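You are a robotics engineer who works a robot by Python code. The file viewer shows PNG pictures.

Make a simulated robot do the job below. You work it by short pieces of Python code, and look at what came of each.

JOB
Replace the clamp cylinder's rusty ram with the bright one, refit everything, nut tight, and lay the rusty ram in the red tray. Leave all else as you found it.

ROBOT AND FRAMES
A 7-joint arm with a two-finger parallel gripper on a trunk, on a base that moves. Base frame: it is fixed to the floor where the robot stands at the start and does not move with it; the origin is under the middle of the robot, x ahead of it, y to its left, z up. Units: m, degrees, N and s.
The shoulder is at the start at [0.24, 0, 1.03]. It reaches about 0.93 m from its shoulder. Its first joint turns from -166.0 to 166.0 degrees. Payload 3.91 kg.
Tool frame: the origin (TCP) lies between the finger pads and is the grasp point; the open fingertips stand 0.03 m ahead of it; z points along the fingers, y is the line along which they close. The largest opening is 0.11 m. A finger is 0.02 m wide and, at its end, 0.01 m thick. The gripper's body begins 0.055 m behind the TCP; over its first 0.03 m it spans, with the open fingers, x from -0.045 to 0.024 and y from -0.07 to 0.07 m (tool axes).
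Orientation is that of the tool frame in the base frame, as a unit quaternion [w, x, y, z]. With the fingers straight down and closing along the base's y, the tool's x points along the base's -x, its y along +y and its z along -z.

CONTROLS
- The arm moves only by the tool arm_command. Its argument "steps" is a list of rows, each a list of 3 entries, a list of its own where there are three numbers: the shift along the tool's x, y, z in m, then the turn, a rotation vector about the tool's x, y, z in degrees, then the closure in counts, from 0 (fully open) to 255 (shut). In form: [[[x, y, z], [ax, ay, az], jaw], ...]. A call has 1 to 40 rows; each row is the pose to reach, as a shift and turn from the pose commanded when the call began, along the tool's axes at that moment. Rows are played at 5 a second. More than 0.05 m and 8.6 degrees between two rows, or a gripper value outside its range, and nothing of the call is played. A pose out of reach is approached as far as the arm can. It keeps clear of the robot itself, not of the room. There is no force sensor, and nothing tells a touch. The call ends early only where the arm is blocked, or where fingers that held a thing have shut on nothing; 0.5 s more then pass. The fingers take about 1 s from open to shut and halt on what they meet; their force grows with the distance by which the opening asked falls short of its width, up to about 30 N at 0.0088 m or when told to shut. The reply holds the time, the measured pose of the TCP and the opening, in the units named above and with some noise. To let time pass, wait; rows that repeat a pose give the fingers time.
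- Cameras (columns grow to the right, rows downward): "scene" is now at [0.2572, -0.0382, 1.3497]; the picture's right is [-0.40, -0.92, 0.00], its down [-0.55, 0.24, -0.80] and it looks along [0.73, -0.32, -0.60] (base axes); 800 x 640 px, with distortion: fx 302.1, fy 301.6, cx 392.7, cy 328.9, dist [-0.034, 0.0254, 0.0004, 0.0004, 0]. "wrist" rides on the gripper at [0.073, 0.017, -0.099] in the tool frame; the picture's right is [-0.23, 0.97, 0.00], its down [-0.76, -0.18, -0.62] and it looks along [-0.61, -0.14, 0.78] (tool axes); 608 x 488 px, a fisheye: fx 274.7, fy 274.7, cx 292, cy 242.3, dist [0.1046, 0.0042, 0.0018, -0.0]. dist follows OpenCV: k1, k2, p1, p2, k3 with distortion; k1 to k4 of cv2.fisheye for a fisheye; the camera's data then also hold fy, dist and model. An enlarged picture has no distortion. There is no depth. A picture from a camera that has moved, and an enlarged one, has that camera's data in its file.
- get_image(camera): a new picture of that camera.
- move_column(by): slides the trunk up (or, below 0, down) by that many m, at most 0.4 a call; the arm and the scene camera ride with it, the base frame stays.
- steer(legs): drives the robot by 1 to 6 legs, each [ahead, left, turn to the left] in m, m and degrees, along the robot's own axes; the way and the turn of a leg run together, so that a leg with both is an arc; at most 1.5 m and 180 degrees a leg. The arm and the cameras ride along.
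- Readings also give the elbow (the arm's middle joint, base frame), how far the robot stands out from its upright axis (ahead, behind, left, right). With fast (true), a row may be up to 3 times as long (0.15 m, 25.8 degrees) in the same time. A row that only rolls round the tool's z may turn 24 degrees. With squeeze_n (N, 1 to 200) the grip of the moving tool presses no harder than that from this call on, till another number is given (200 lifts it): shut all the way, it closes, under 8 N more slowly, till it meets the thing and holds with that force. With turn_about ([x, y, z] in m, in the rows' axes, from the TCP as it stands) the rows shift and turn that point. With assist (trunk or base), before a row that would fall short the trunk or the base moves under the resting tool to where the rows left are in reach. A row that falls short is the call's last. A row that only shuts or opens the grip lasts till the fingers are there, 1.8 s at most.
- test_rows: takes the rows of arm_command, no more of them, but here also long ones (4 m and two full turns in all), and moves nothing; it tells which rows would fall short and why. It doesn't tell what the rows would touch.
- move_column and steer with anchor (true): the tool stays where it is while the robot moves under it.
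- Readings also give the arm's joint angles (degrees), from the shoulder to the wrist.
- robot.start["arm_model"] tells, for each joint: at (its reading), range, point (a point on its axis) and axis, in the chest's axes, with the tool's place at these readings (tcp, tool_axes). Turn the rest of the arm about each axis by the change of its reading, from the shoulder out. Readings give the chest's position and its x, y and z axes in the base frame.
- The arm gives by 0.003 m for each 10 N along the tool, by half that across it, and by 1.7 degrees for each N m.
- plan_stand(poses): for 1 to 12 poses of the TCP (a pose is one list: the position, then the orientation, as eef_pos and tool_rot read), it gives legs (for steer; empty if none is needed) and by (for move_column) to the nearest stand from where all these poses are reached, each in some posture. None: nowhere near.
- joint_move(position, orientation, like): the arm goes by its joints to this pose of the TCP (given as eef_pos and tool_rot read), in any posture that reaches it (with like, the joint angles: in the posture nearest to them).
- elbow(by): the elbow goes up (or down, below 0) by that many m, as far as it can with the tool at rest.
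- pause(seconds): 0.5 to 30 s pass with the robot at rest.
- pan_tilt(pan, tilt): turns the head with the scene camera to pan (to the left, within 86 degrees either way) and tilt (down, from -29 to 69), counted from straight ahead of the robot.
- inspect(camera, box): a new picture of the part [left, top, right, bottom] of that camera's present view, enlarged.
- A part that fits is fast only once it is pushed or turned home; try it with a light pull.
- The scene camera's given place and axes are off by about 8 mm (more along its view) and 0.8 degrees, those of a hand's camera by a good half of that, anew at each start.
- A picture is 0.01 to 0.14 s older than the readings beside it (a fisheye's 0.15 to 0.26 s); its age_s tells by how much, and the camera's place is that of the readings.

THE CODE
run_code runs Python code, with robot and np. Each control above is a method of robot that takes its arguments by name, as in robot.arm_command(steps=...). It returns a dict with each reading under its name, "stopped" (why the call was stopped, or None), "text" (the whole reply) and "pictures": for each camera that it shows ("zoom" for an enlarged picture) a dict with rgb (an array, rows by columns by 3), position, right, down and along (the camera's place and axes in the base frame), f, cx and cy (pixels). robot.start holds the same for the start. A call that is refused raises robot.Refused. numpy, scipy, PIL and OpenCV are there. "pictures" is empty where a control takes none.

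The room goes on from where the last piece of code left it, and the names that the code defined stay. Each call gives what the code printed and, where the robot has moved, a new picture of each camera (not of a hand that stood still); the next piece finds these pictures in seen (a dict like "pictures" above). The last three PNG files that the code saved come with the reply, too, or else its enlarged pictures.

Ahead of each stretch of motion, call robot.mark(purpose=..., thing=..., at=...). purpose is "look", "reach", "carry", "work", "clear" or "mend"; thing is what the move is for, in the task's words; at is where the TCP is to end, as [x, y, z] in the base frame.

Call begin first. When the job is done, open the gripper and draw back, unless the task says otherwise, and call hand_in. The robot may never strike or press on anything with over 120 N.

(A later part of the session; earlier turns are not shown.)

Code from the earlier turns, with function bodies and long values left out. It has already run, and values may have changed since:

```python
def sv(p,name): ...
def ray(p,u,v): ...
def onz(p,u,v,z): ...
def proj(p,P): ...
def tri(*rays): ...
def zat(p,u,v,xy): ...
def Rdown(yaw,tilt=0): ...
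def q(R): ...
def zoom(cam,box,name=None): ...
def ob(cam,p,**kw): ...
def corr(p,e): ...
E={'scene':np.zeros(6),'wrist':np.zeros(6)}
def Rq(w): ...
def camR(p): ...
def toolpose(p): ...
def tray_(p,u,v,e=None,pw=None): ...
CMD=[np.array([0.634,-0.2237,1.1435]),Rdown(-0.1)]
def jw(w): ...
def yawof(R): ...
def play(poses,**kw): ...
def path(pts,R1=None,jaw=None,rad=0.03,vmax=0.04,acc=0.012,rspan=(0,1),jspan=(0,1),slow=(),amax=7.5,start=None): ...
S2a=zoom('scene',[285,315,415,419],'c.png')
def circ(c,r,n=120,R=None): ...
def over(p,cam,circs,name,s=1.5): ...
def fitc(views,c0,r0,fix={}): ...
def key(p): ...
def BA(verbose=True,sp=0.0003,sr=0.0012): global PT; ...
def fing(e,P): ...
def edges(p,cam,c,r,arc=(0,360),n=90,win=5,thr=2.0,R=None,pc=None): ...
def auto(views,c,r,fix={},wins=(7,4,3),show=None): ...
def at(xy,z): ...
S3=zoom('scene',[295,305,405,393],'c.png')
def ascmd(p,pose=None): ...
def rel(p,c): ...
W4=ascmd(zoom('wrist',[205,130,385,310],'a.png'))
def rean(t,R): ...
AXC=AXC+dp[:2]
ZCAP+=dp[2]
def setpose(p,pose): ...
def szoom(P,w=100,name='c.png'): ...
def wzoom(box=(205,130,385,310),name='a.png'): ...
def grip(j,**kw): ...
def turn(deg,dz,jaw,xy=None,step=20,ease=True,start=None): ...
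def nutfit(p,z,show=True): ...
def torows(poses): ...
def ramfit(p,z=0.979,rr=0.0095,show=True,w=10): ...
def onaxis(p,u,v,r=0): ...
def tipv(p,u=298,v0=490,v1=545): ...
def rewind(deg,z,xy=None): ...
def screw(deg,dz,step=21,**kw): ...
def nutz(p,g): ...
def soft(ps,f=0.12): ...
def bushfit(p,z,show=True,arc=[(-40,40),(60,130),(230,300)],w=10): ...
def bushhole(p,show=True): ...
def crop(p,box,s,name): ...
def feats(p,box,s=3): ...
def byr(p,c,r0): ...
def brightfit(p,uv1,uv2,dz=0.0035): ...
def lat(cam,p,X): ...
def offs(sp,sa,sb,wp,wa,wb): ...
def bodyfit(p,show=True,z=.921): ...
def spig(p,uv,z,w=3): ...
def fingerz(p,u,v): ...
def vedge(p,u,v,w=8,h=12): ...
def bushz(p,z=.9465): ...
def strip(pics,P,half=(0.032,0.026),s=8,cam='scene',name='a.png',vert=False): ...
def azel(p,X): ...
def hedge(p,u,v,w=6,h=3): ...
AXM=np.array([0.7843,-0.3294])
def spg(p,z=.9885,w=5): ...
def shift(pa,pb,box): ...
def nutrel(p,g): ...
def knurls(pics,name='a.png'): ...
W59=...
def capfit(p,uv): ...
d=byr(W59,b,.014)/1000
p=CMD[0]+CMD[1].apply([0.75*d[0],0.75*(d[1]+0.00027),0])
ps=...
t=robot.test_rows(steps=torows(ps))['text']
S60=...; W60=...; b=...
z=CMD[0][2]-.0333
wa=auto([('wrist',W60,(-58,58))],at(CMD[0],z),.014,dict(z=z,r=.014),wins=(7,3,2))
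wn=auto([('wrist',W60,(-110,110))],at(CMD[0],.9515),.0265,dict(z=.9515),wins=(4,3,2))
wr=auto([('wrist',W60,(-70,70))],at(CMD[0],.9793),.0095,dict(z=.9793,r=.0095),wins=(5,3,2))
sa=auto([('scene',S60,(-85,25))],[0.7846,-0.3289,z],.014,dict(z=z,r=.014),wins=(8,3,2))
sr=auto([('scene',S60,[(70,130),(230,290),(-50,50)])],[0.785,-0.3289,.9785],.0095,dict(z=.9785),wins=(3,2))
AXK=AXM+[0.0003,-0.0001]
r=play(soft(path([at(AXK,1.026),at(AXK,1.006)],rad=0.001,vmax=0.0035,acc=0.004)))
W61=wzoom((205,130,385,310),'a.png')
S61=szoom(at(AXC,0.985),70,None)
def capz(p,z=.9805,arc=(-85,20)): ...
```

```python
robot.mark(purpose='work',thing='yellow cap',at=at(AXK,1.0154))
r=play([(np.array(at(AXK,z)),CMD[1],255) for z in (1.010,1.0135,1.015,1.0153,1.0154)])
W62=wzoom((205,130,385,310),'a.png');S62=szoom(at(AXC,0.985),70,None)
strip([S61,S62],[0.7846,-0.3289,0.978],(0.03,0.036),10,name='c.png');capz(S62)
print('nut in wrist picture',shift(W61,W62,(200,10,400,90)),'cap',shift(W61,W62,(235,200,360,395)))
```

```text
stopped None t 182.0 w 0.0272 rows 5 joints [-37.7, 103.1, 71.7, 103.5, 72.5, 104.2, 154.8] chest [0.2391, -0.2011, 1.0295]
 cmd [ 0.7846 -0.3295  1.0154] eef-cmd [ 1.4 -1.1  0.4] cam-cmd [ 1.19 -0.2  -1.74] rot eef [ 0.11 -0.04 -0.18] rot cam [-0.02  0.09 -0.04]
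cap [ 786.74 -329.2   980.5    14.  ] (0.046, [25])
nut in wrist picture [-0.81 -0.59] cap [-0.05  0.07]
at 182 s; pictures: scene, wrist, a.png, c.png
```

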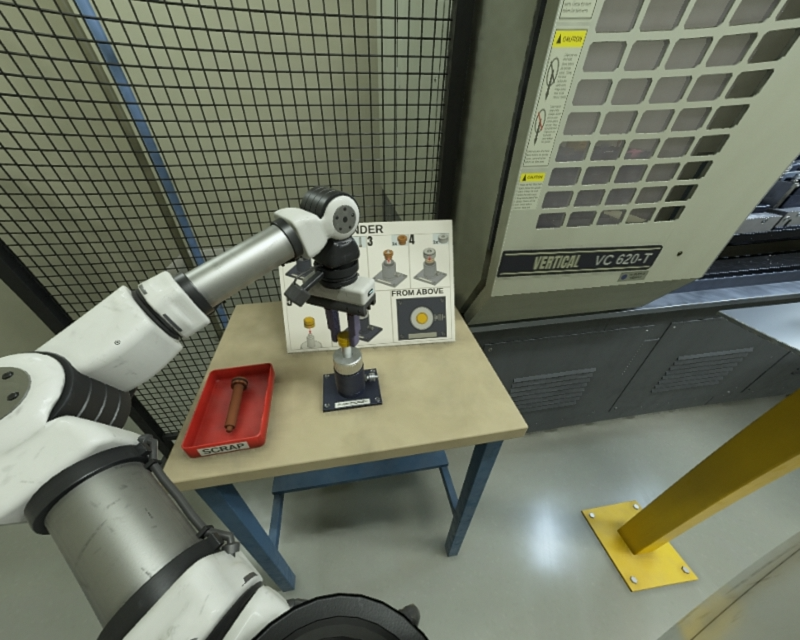

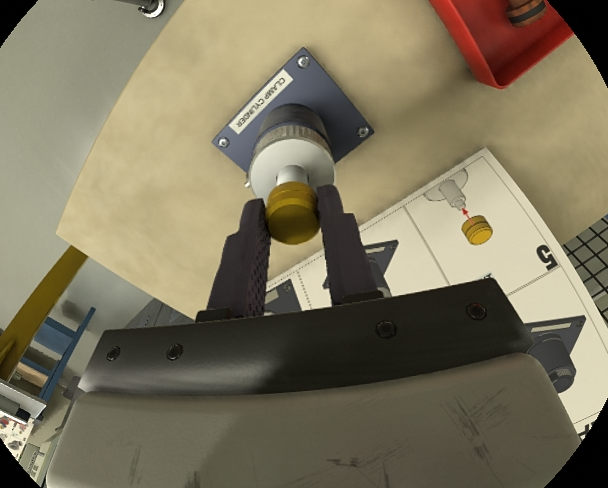

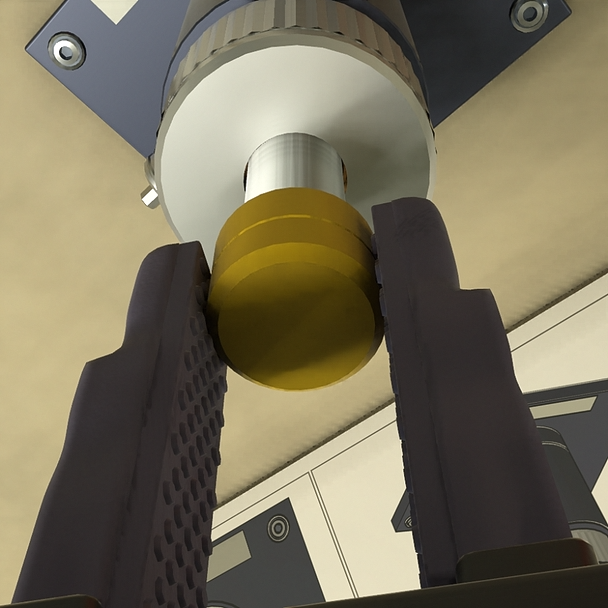

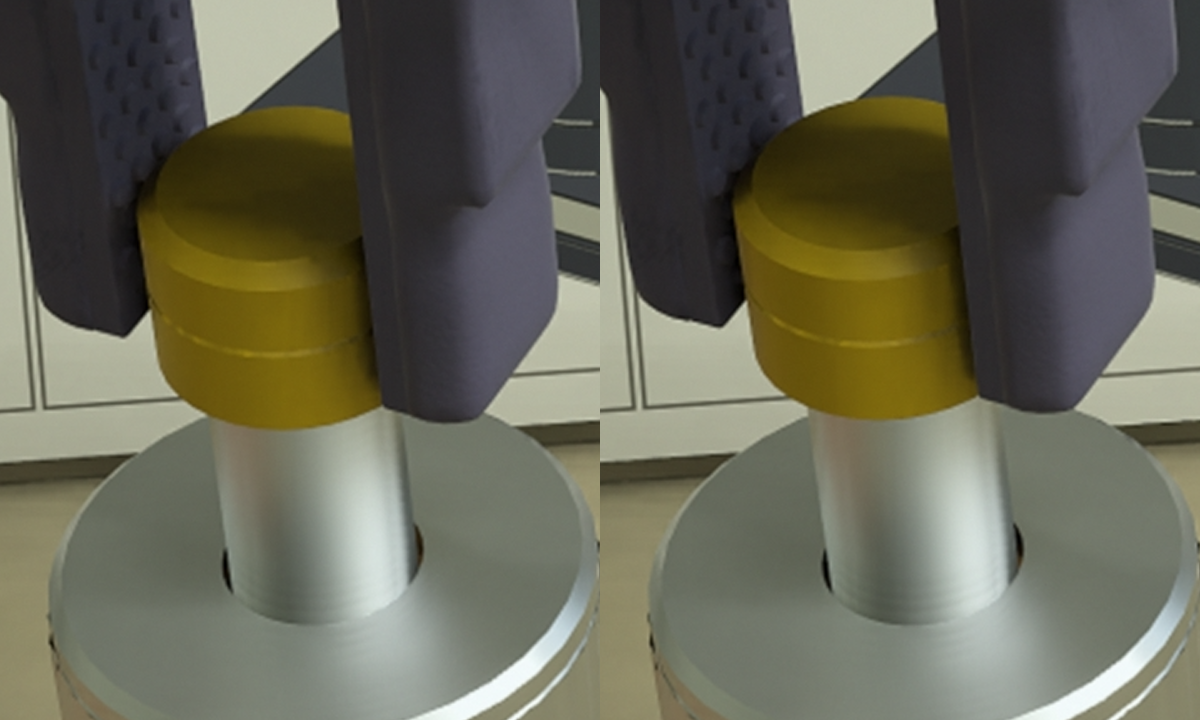

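```python
robot.mark(purpose='mend',thing='yellow cap',at=at(AXK,1.031))
r=play(soft(path([at(AXK,1.031)],vmax=0.007,acc=0.005)))
W63=wzoom((205,110,385,290),'a.png');S63=szoom(at(AXC,0.985),70,None)
strip([S60,S63],[0.7846,-0.3289,0.988],(0.03,0.04),10,name='c.png')
z=CMD[0][2]-.0333
wa=auto([('wrist',W63,(-58,58))],at(CMD[0],z),.014,dict(z=z,r=.014),wins=(7,3,2));print('w cap',rel(W63,wa))
wn=auto([('wrist',W63,(-110,110))],at(CMD[0],.9515),.0265,dict(z=.9515),wins=(4,3,2));print('w nut',rel(W63,wn),byr(W63,wn,.0265))
sa=auto([('scene',S63,(-85,25))],[0.7846,-0.3289,z],.014,dict(z=z,r=.014),wins=(8,3,2));print('s cap',sa)
o=offs(S63,sa[0],sr[0],W63,wa[0],wn[0]);print(o*1000)
```

```text
stopped None t 183.4 w 0.0272 rows 5 joints [-37.2, 104.3, 70.5, 102.0, 71.3, 105.4, 155.1] chest [0.2391, -0.2011, 1.0295]
 cmd [ 0.7846 -0.3295  1.031 ] eef-cmd [ 0.3 -1.7  0. ] cam-cmd [ 0.38 -0.55 -1.07] rot eef [ 0.11 -0.04 -0.18] rot cam [-0.05  0.18 -0.18]
w cap (array([-0.31, -0.27, 33.3 ]), array([ 0.7846, -0.3299,  0.9977,  0.014 ]), (0.029, [28]))
w nut (array([ 0.31,  0.44, 79.5 ]), array([ 0.7847, -0.329 ,  0.9515,  0.0265]), (0.042, [53])) [ 0.21  0.42 79.72]
s cap (array([ 0.7859, -0.33  ,  0.9977,  0.014 ]), 0.043, [27])
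[-0.0494 -0.951 ]
at 183 s; pictures: scene, wrist, a.png, c.png
```

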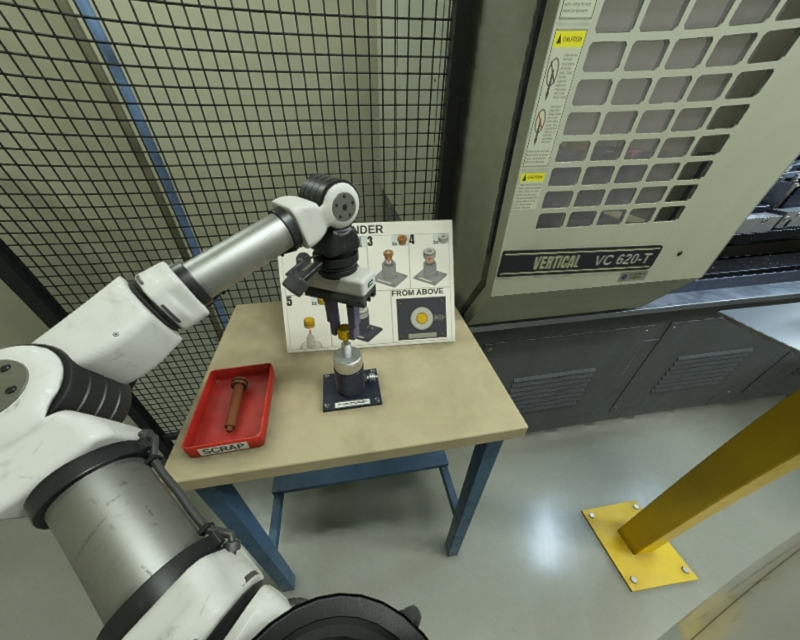

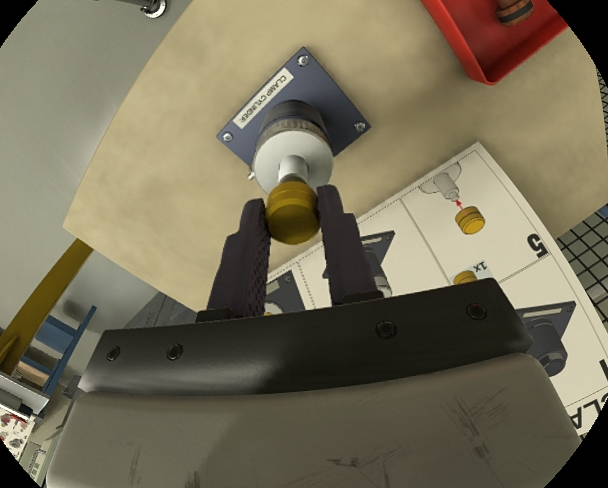

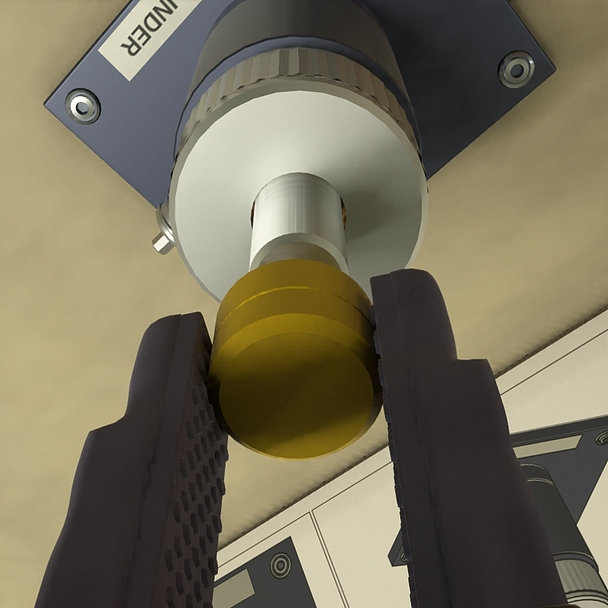

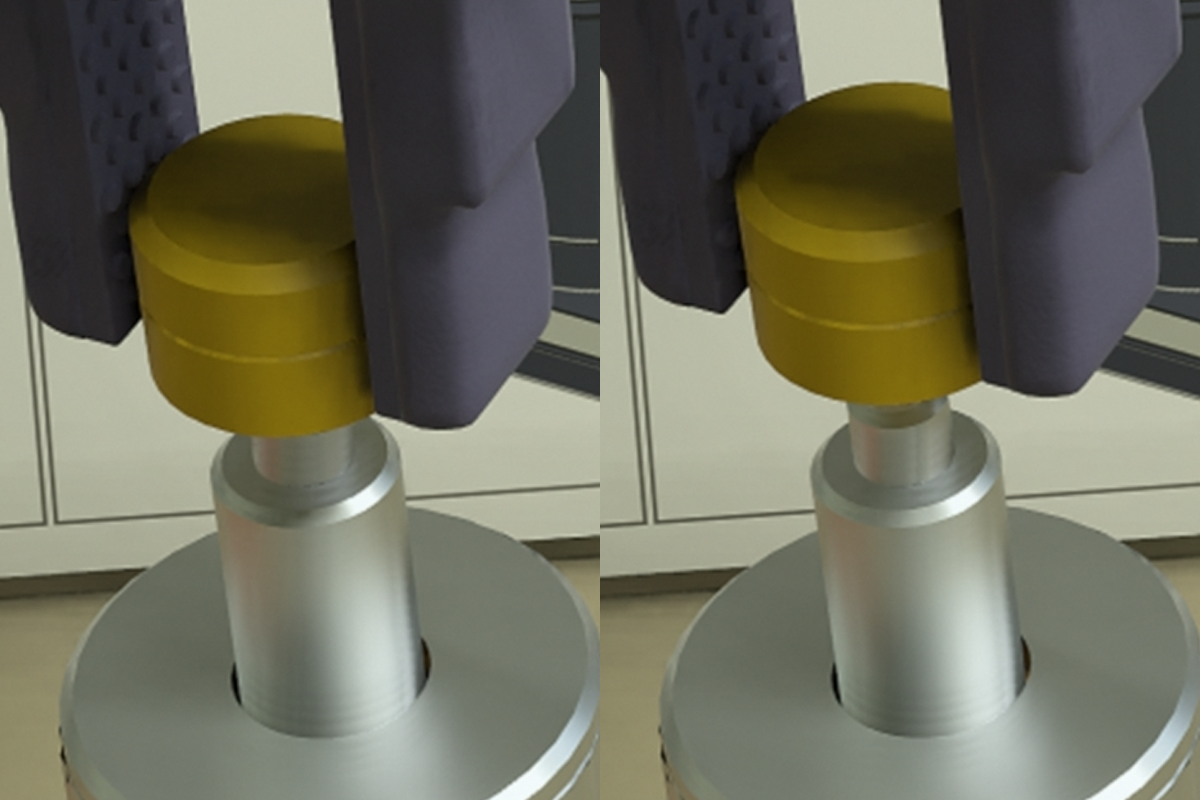

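```python
AXK=AXK+[0,0.0006]
robot.mark(purpose='mend',thing='yellow cap',at=at(AXK,1.0141))
r=play(soft(path([at(AXK,1.028),at(AXK,1.0015)],rad=0.001,vmax=0.004,acc=0.004)))
W64=wzoom((205,130,385,310),'a.png');S64=szoom(at(AXC,0.985),70,None)
strip([S3,S64],[0.7846,-0.3289,0.978],(0.03,0.036),10,name='c.png');capz(S64)
print('nut in wrist picture',shift(W61,W64,(200,10,400,90)),'cap',shift(W61,W64,(235,200,360,395)))
```

```text
stopped None t 185.3 w 0.0269 rows 9 joints [-37.8, 102.7, 71.8, 103.9, 73.1, 103.9, 154.7] chest [0.2383, -0.2, 1.0313]
 cmd [ 0.7846 -0.3289  1.0015] eef-cmd [-0.8 -1.7 13.2] cam-cmd [ 0.12 -0.36 11.6 ] rot eef [ 0.04 -0.51 -0.03] rot cam [-0.1  -0.41 -0.07]
cap [ 785.09 -328.93  980.5    14.  ] (0.032, [25])
nut in wrist picture [-0.61  1.27] cap [-0.05  0.01]
at 185 s; pictures: scene, wrist, a.png, c.png
```

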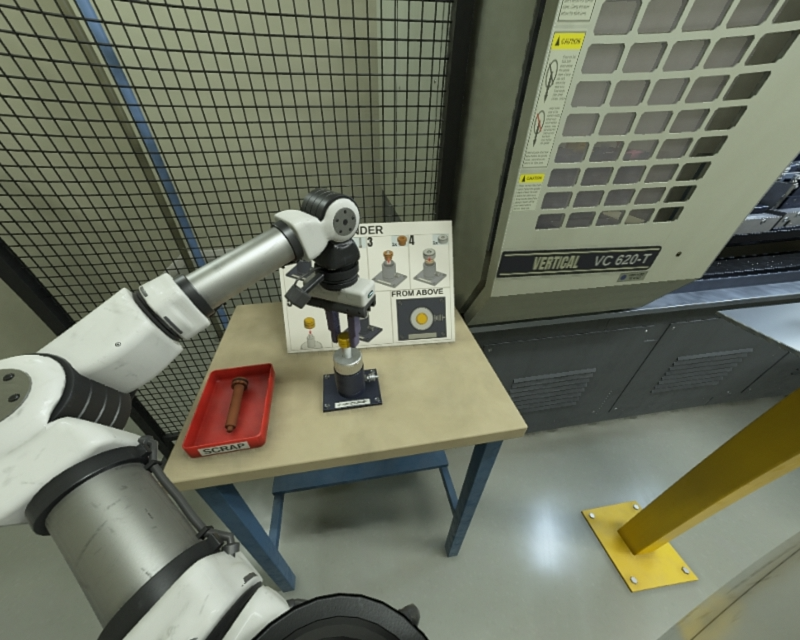

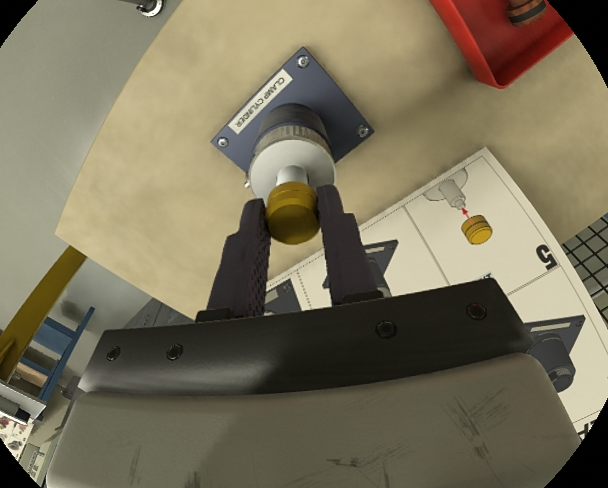

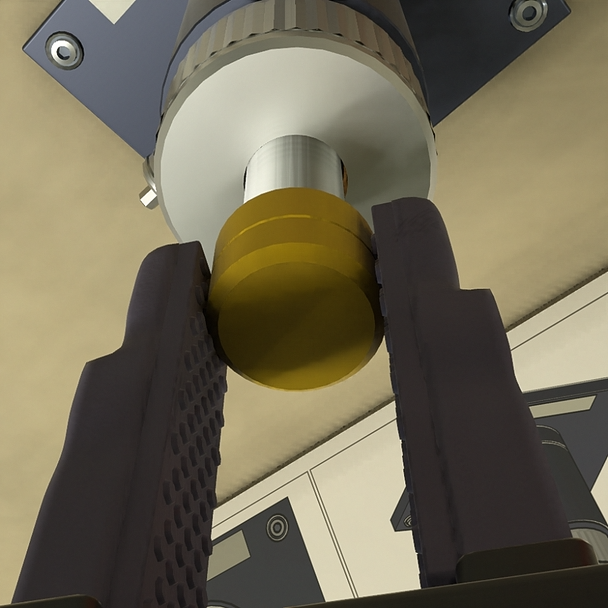

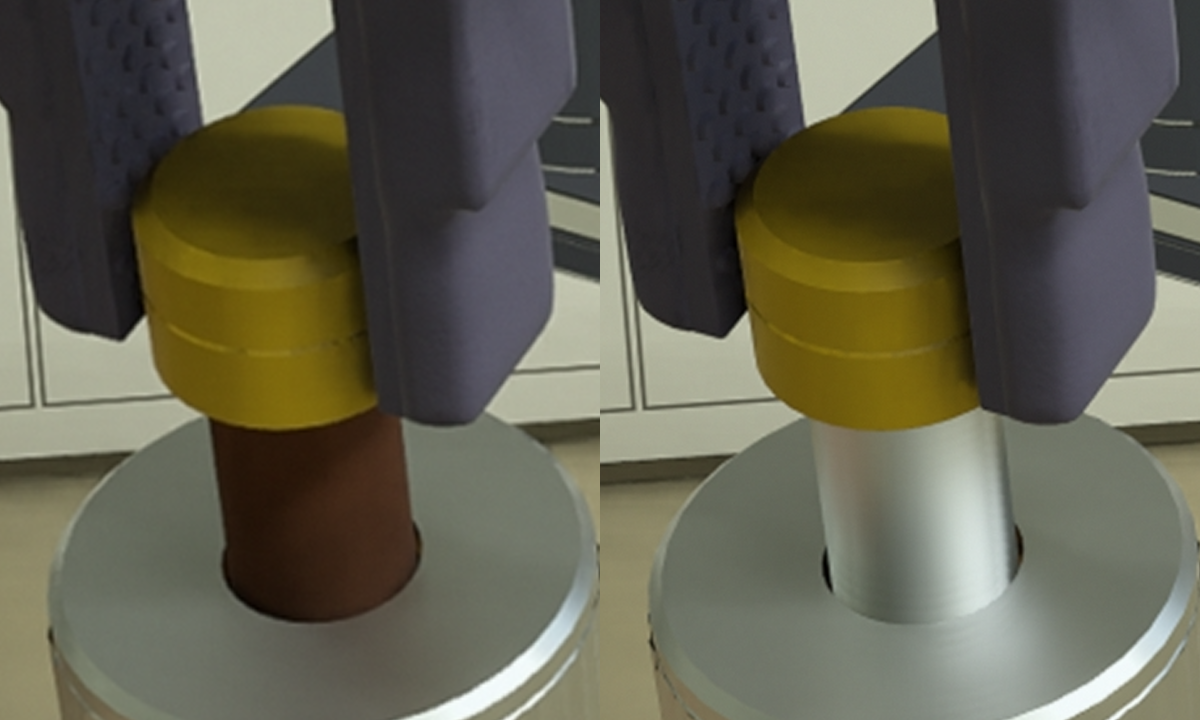

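```python
def capstate():
    W=wzoom((205,130,385,310),None);S=szoom(at(AXC,0.985),70,None)
    sa=auto([('scene',S,(-85,20))],[0.7853,-0.3288,.9805],.014,dict(z=.9805,r=.014),wins=(10,3,2))
    sn=auto([('scene',S,[(-140,-60),(60,140)])],[0.7846,-0.3289,.9515],.0265,dict(z=.9515,r=.0265),wins=(3,2))
    z=W['tcp'][2]-.0333
    wa=auto([('wrist',W,(-58,58))],at(W['tcp'],z),.014,dict(z=z,r=.014),wins=(7,3,2))
    wn=auto([('wrist',W,(-95,95))],at(W['tcp'],z-.029),.0265,dict(z=z-.029),wins=(4,3,2))
    o=offs(S,sa[0],np.array([.78535,-.32873]),W,wa[0],wn[0])
    u=np.array([.978,-.208]);h=((sa[0][:2]-[.78535,-.32873])@u-o@u)*0.85
    print('lateral',(o*1000).round(2),'height',round(h*1000,2),'scene',(sa[0][:2]*1000).round(2),(sn[0][:2]*1000).round(2),'nut in hand',byr(W,wn,.0265));return h
capstate()
robot.mark(purpose='work',thing='yellow cap',at=at(AXK,1.0146))
r=play([(np.array(at(AXK,z)),CMD[1],255) for z in (1.007,1.011,1.0132,1.014,1.0144,1.0145,1.0146)])
h=capstate()
```

```text
lateral [ 0.27 -0.28] height -0.45 scene [ 785.1  -328.89] [ 784.93 -329.  ] nut in hand [-0.14 -0.29 62.77]
stopped None t 186.8 w 0.0267 rows 7 joints [-37.7, 102.9, 71.7, 103.6, 72.7, 104.2, 154.8] chest [0.2398, -0.2004, 1.0298]
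 cmd [ 0.7846 -0.3289  1.0146] eef-cmd [-0.2 -0.7  0.3] cam-cmd [ 0.93 -0.27 -1.96] rot eef [ 0.    0.   -0.03] rot cam [-0.09  0.08 -0.11]
lateral [ 0.38 -0.22] height -0.07 scene [ 785.64 -328.93] [ 784.92 -328.98] nut in hand [-0.06 -0.41 62.81]
at 187 s; pictures: scene, wrist, 394_zoom.png, 397_zoom.png, 398_zoom.png
```

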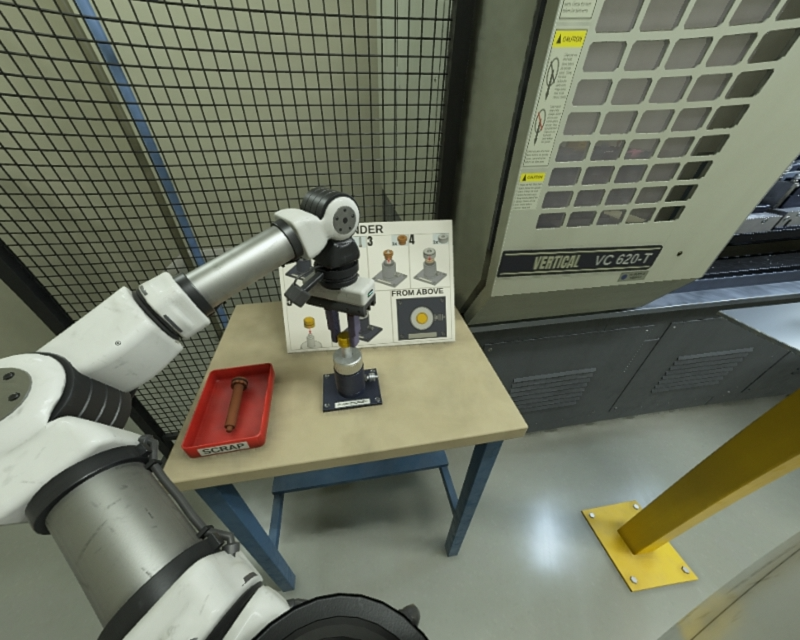

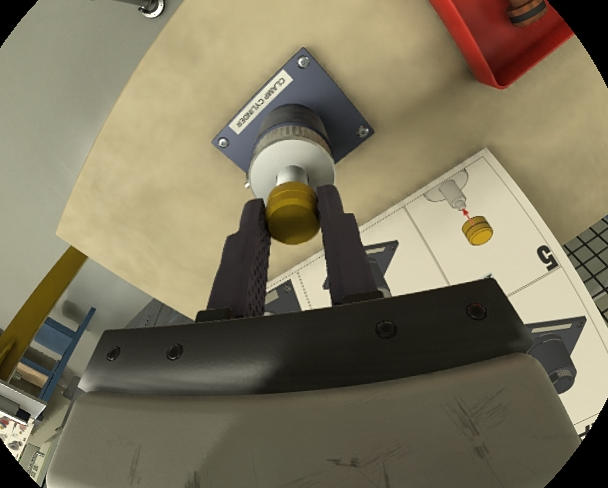

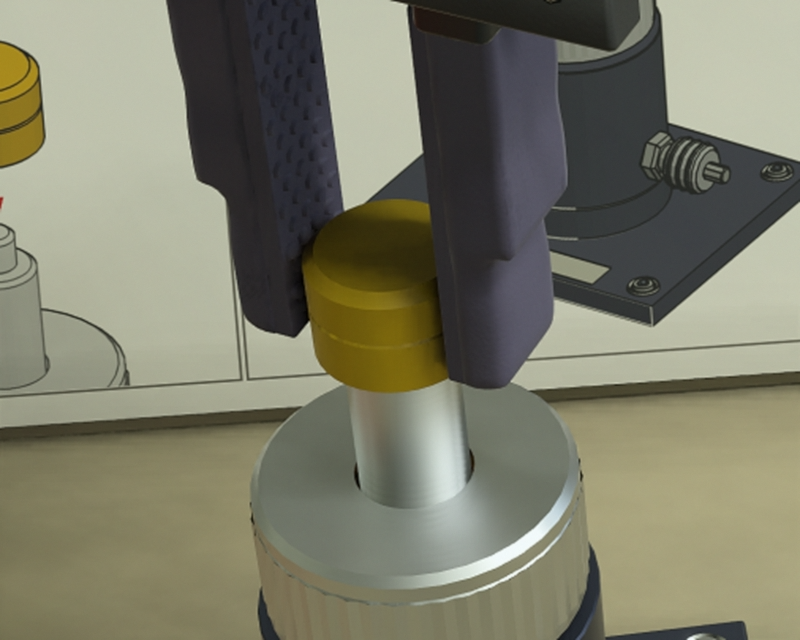

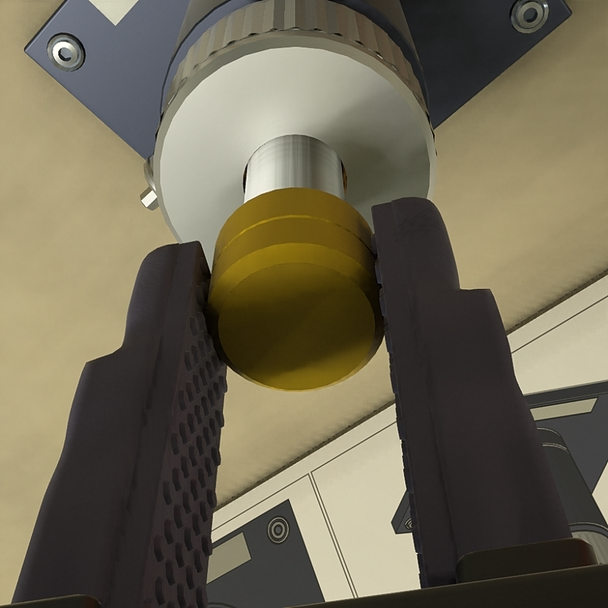

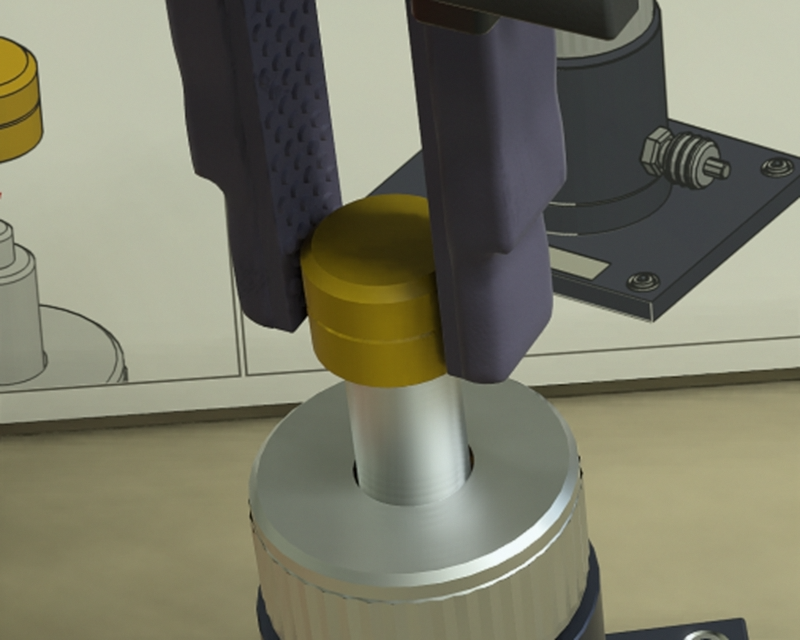

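```python
r=robot.pause(seconds=2.0);print(r['eef_pos'],r['chest position'])
h=capstate()
sv(dict(rgb=seen['wrist']['rgb'][::4,::4]),'a.png')
```

```text
[0.7844, -0.3295, 1.0149] [0.2398, -0.2004, 1.0298]
lateral [ 0.4  -0.23] height -0.11 scene [ 785.62 -328.93] [ 784.91 -328.99] nut in hand [-0.04 -0.43 62.89]
at 189 s; pictures: scene, wrist, a.png
```

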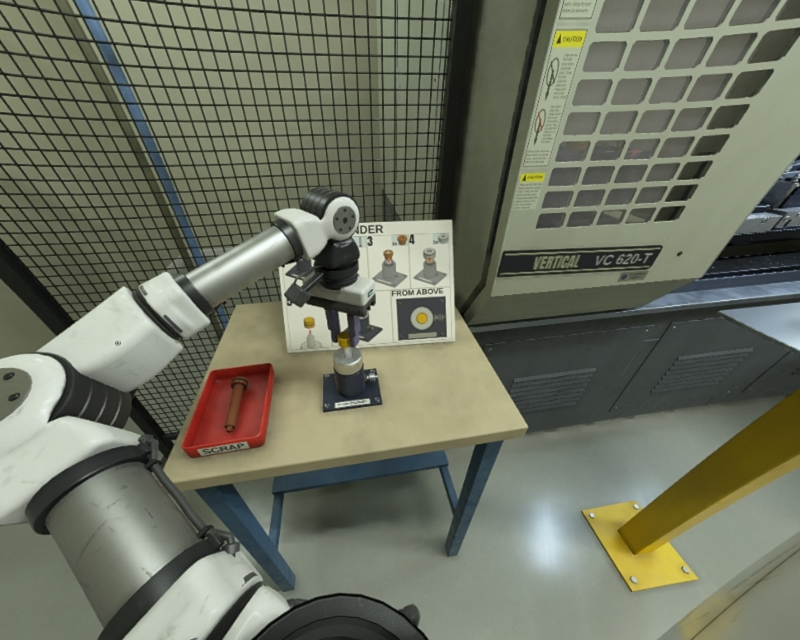

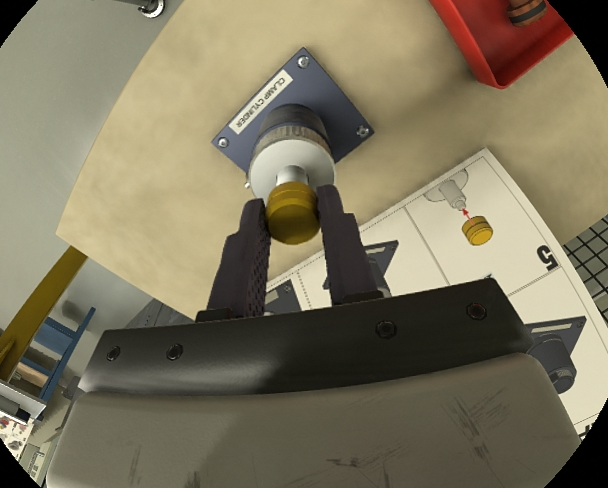

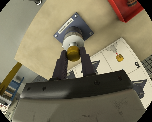

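```python
robot.mark(purpose='clear',thing='yellow cap',at=[0.72,-0.24,1.14])
p=np.array(at(AXK,1.0132))
r=play([(p,CMD[1],255),(p,CMD[1],jw(0.06))])
ps=path([at(AXK,1.085),[0.72,-0.24,1.14]],Rdown(-30),0,rad=0.04,rspan=(0.25,1),vmax=0.035)
t=robot.test_rows(steps=torows(ps))['text'];print(t,len(ps))
if t.startswith('every'): r=play(ps)
SF=zoom('scene',[285,315,415,419],'a.png');SF2=szoom(at(AXC,0.97),80,None)
capz(S2a,arc=(-85,85));capz(SF,arc=(-85,85));capz(SF2,arc=(-85,85))
nutrel(szoom(at(AXC,0.945),110,None),0)
strip([S2a,SF],[0.7846,-0.3289,0.955],(0.04,0.058),7,name='c.png')
STF=zoom('scene',[170,335,340,471],'b.png')
```

```text
stopped None t 189.7 w 0.0601 rows 2 joints [-37.7, 102.8, 71.8, 103.7, 72.8, 104.1, 154.7] chest [0.2397, -0.2004, 1.0298]
 cmd [ 0.7846 -0.3289  1.0132] eef-cmd [ 0.2 -0.2  0.3] cam-cmd [-0.05 -0.31 -1.79] rot eef [ 0.    0.   -0.03] rot cam [-0.07  0.1  -0.06]
every row is in reach 9
stopped None t 191.9 w 0.11 rows 9 joints [-52.3, 111.5, 56.0, 104.5, 57.7, 114.6, 143.7] chest [0.2397, -0.2004, 1.0298]
 cmd [ 0.72 -0.24  1.14] eef-cmd [ 0.4 -0.5  0.5] cam-cmd [ 1.08  0.53 -1.67] rot eef [0.17 0.19 0.09] rot cam [0.17 0.33 0.15]
cap [ 785.32 -328.69  980.5    14.  ] (0.089, [40])
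cap [ 785.78 -328.84  980.5    14.  ] (0.078, [42])
cap [ 785.63 -328.88  980.5    14.  ] (0.086, [42])
rise 0.13 corrected 0.02 [-0.11 -0.11]
at 192 s; pictures: scene, wrist, a.png, c.png, b.png
```

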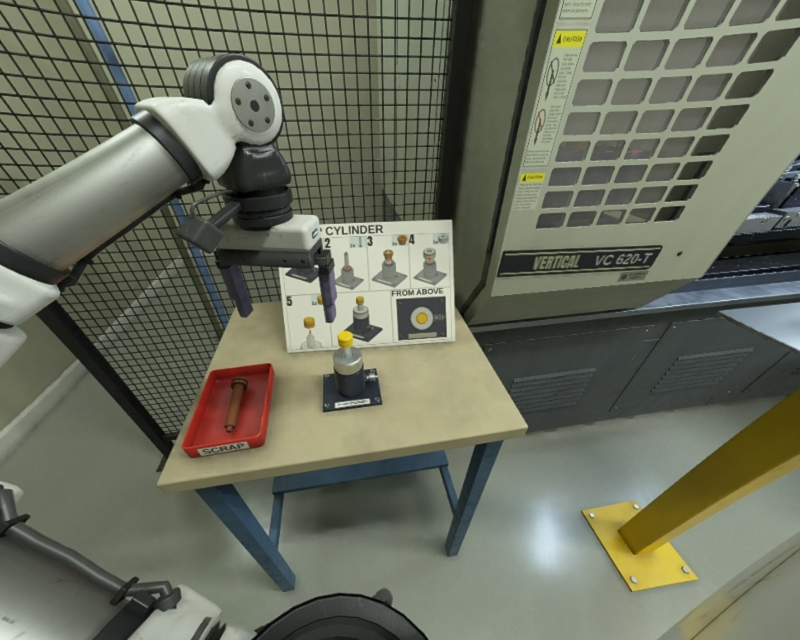

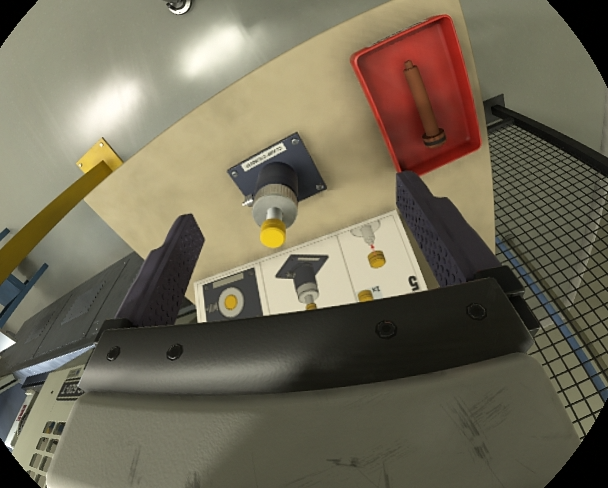

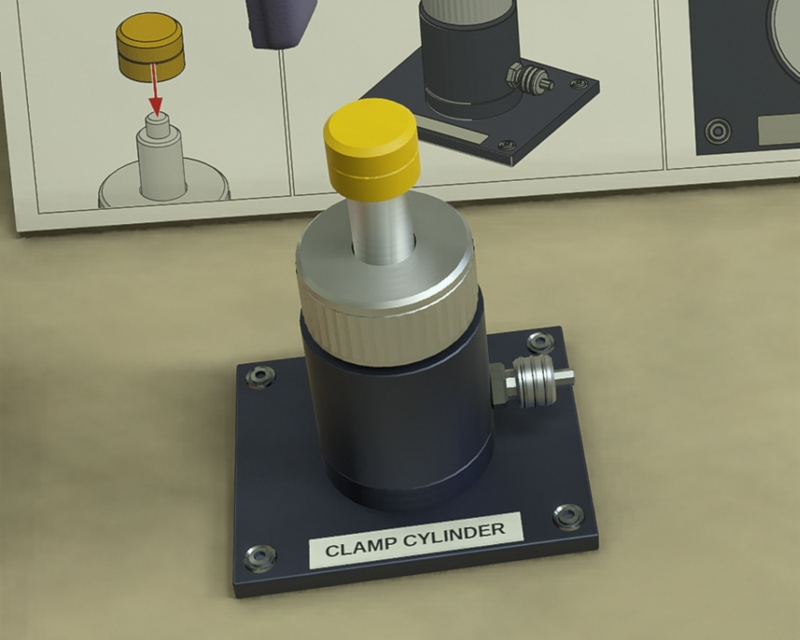

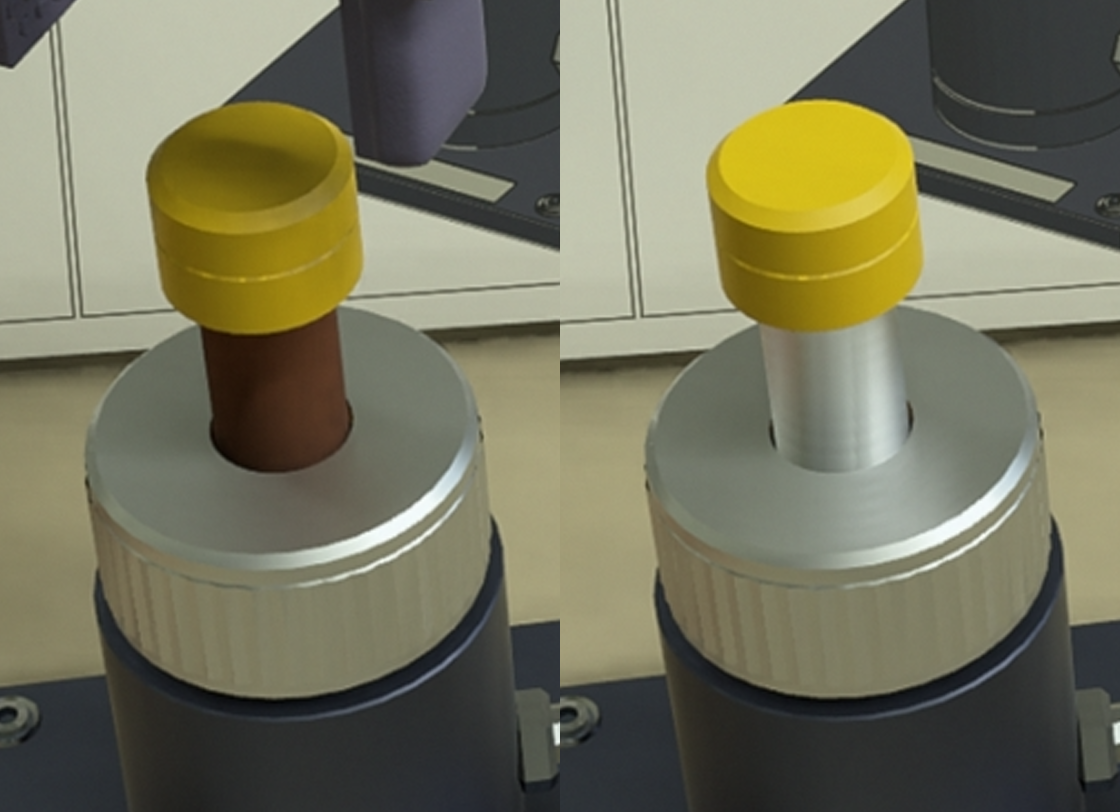

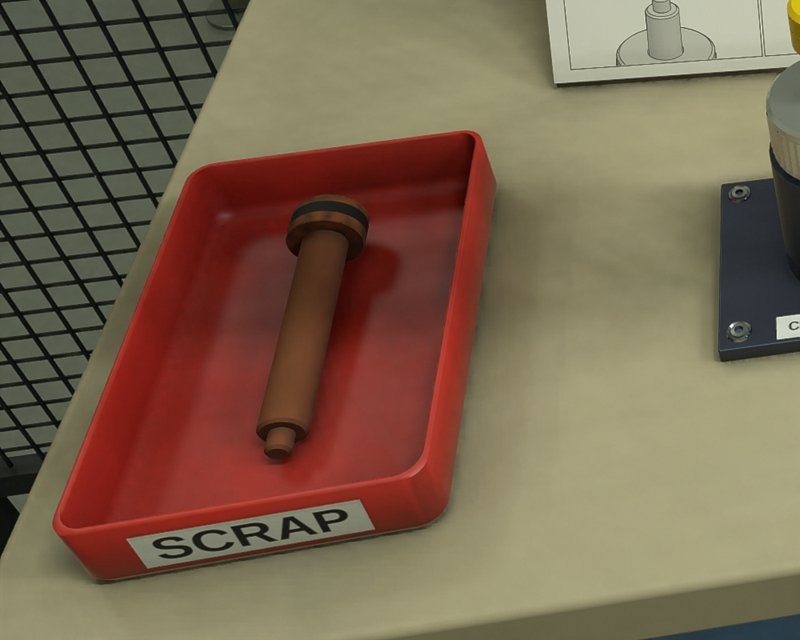

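Request:
hand_in()

```text
Handed in.
```

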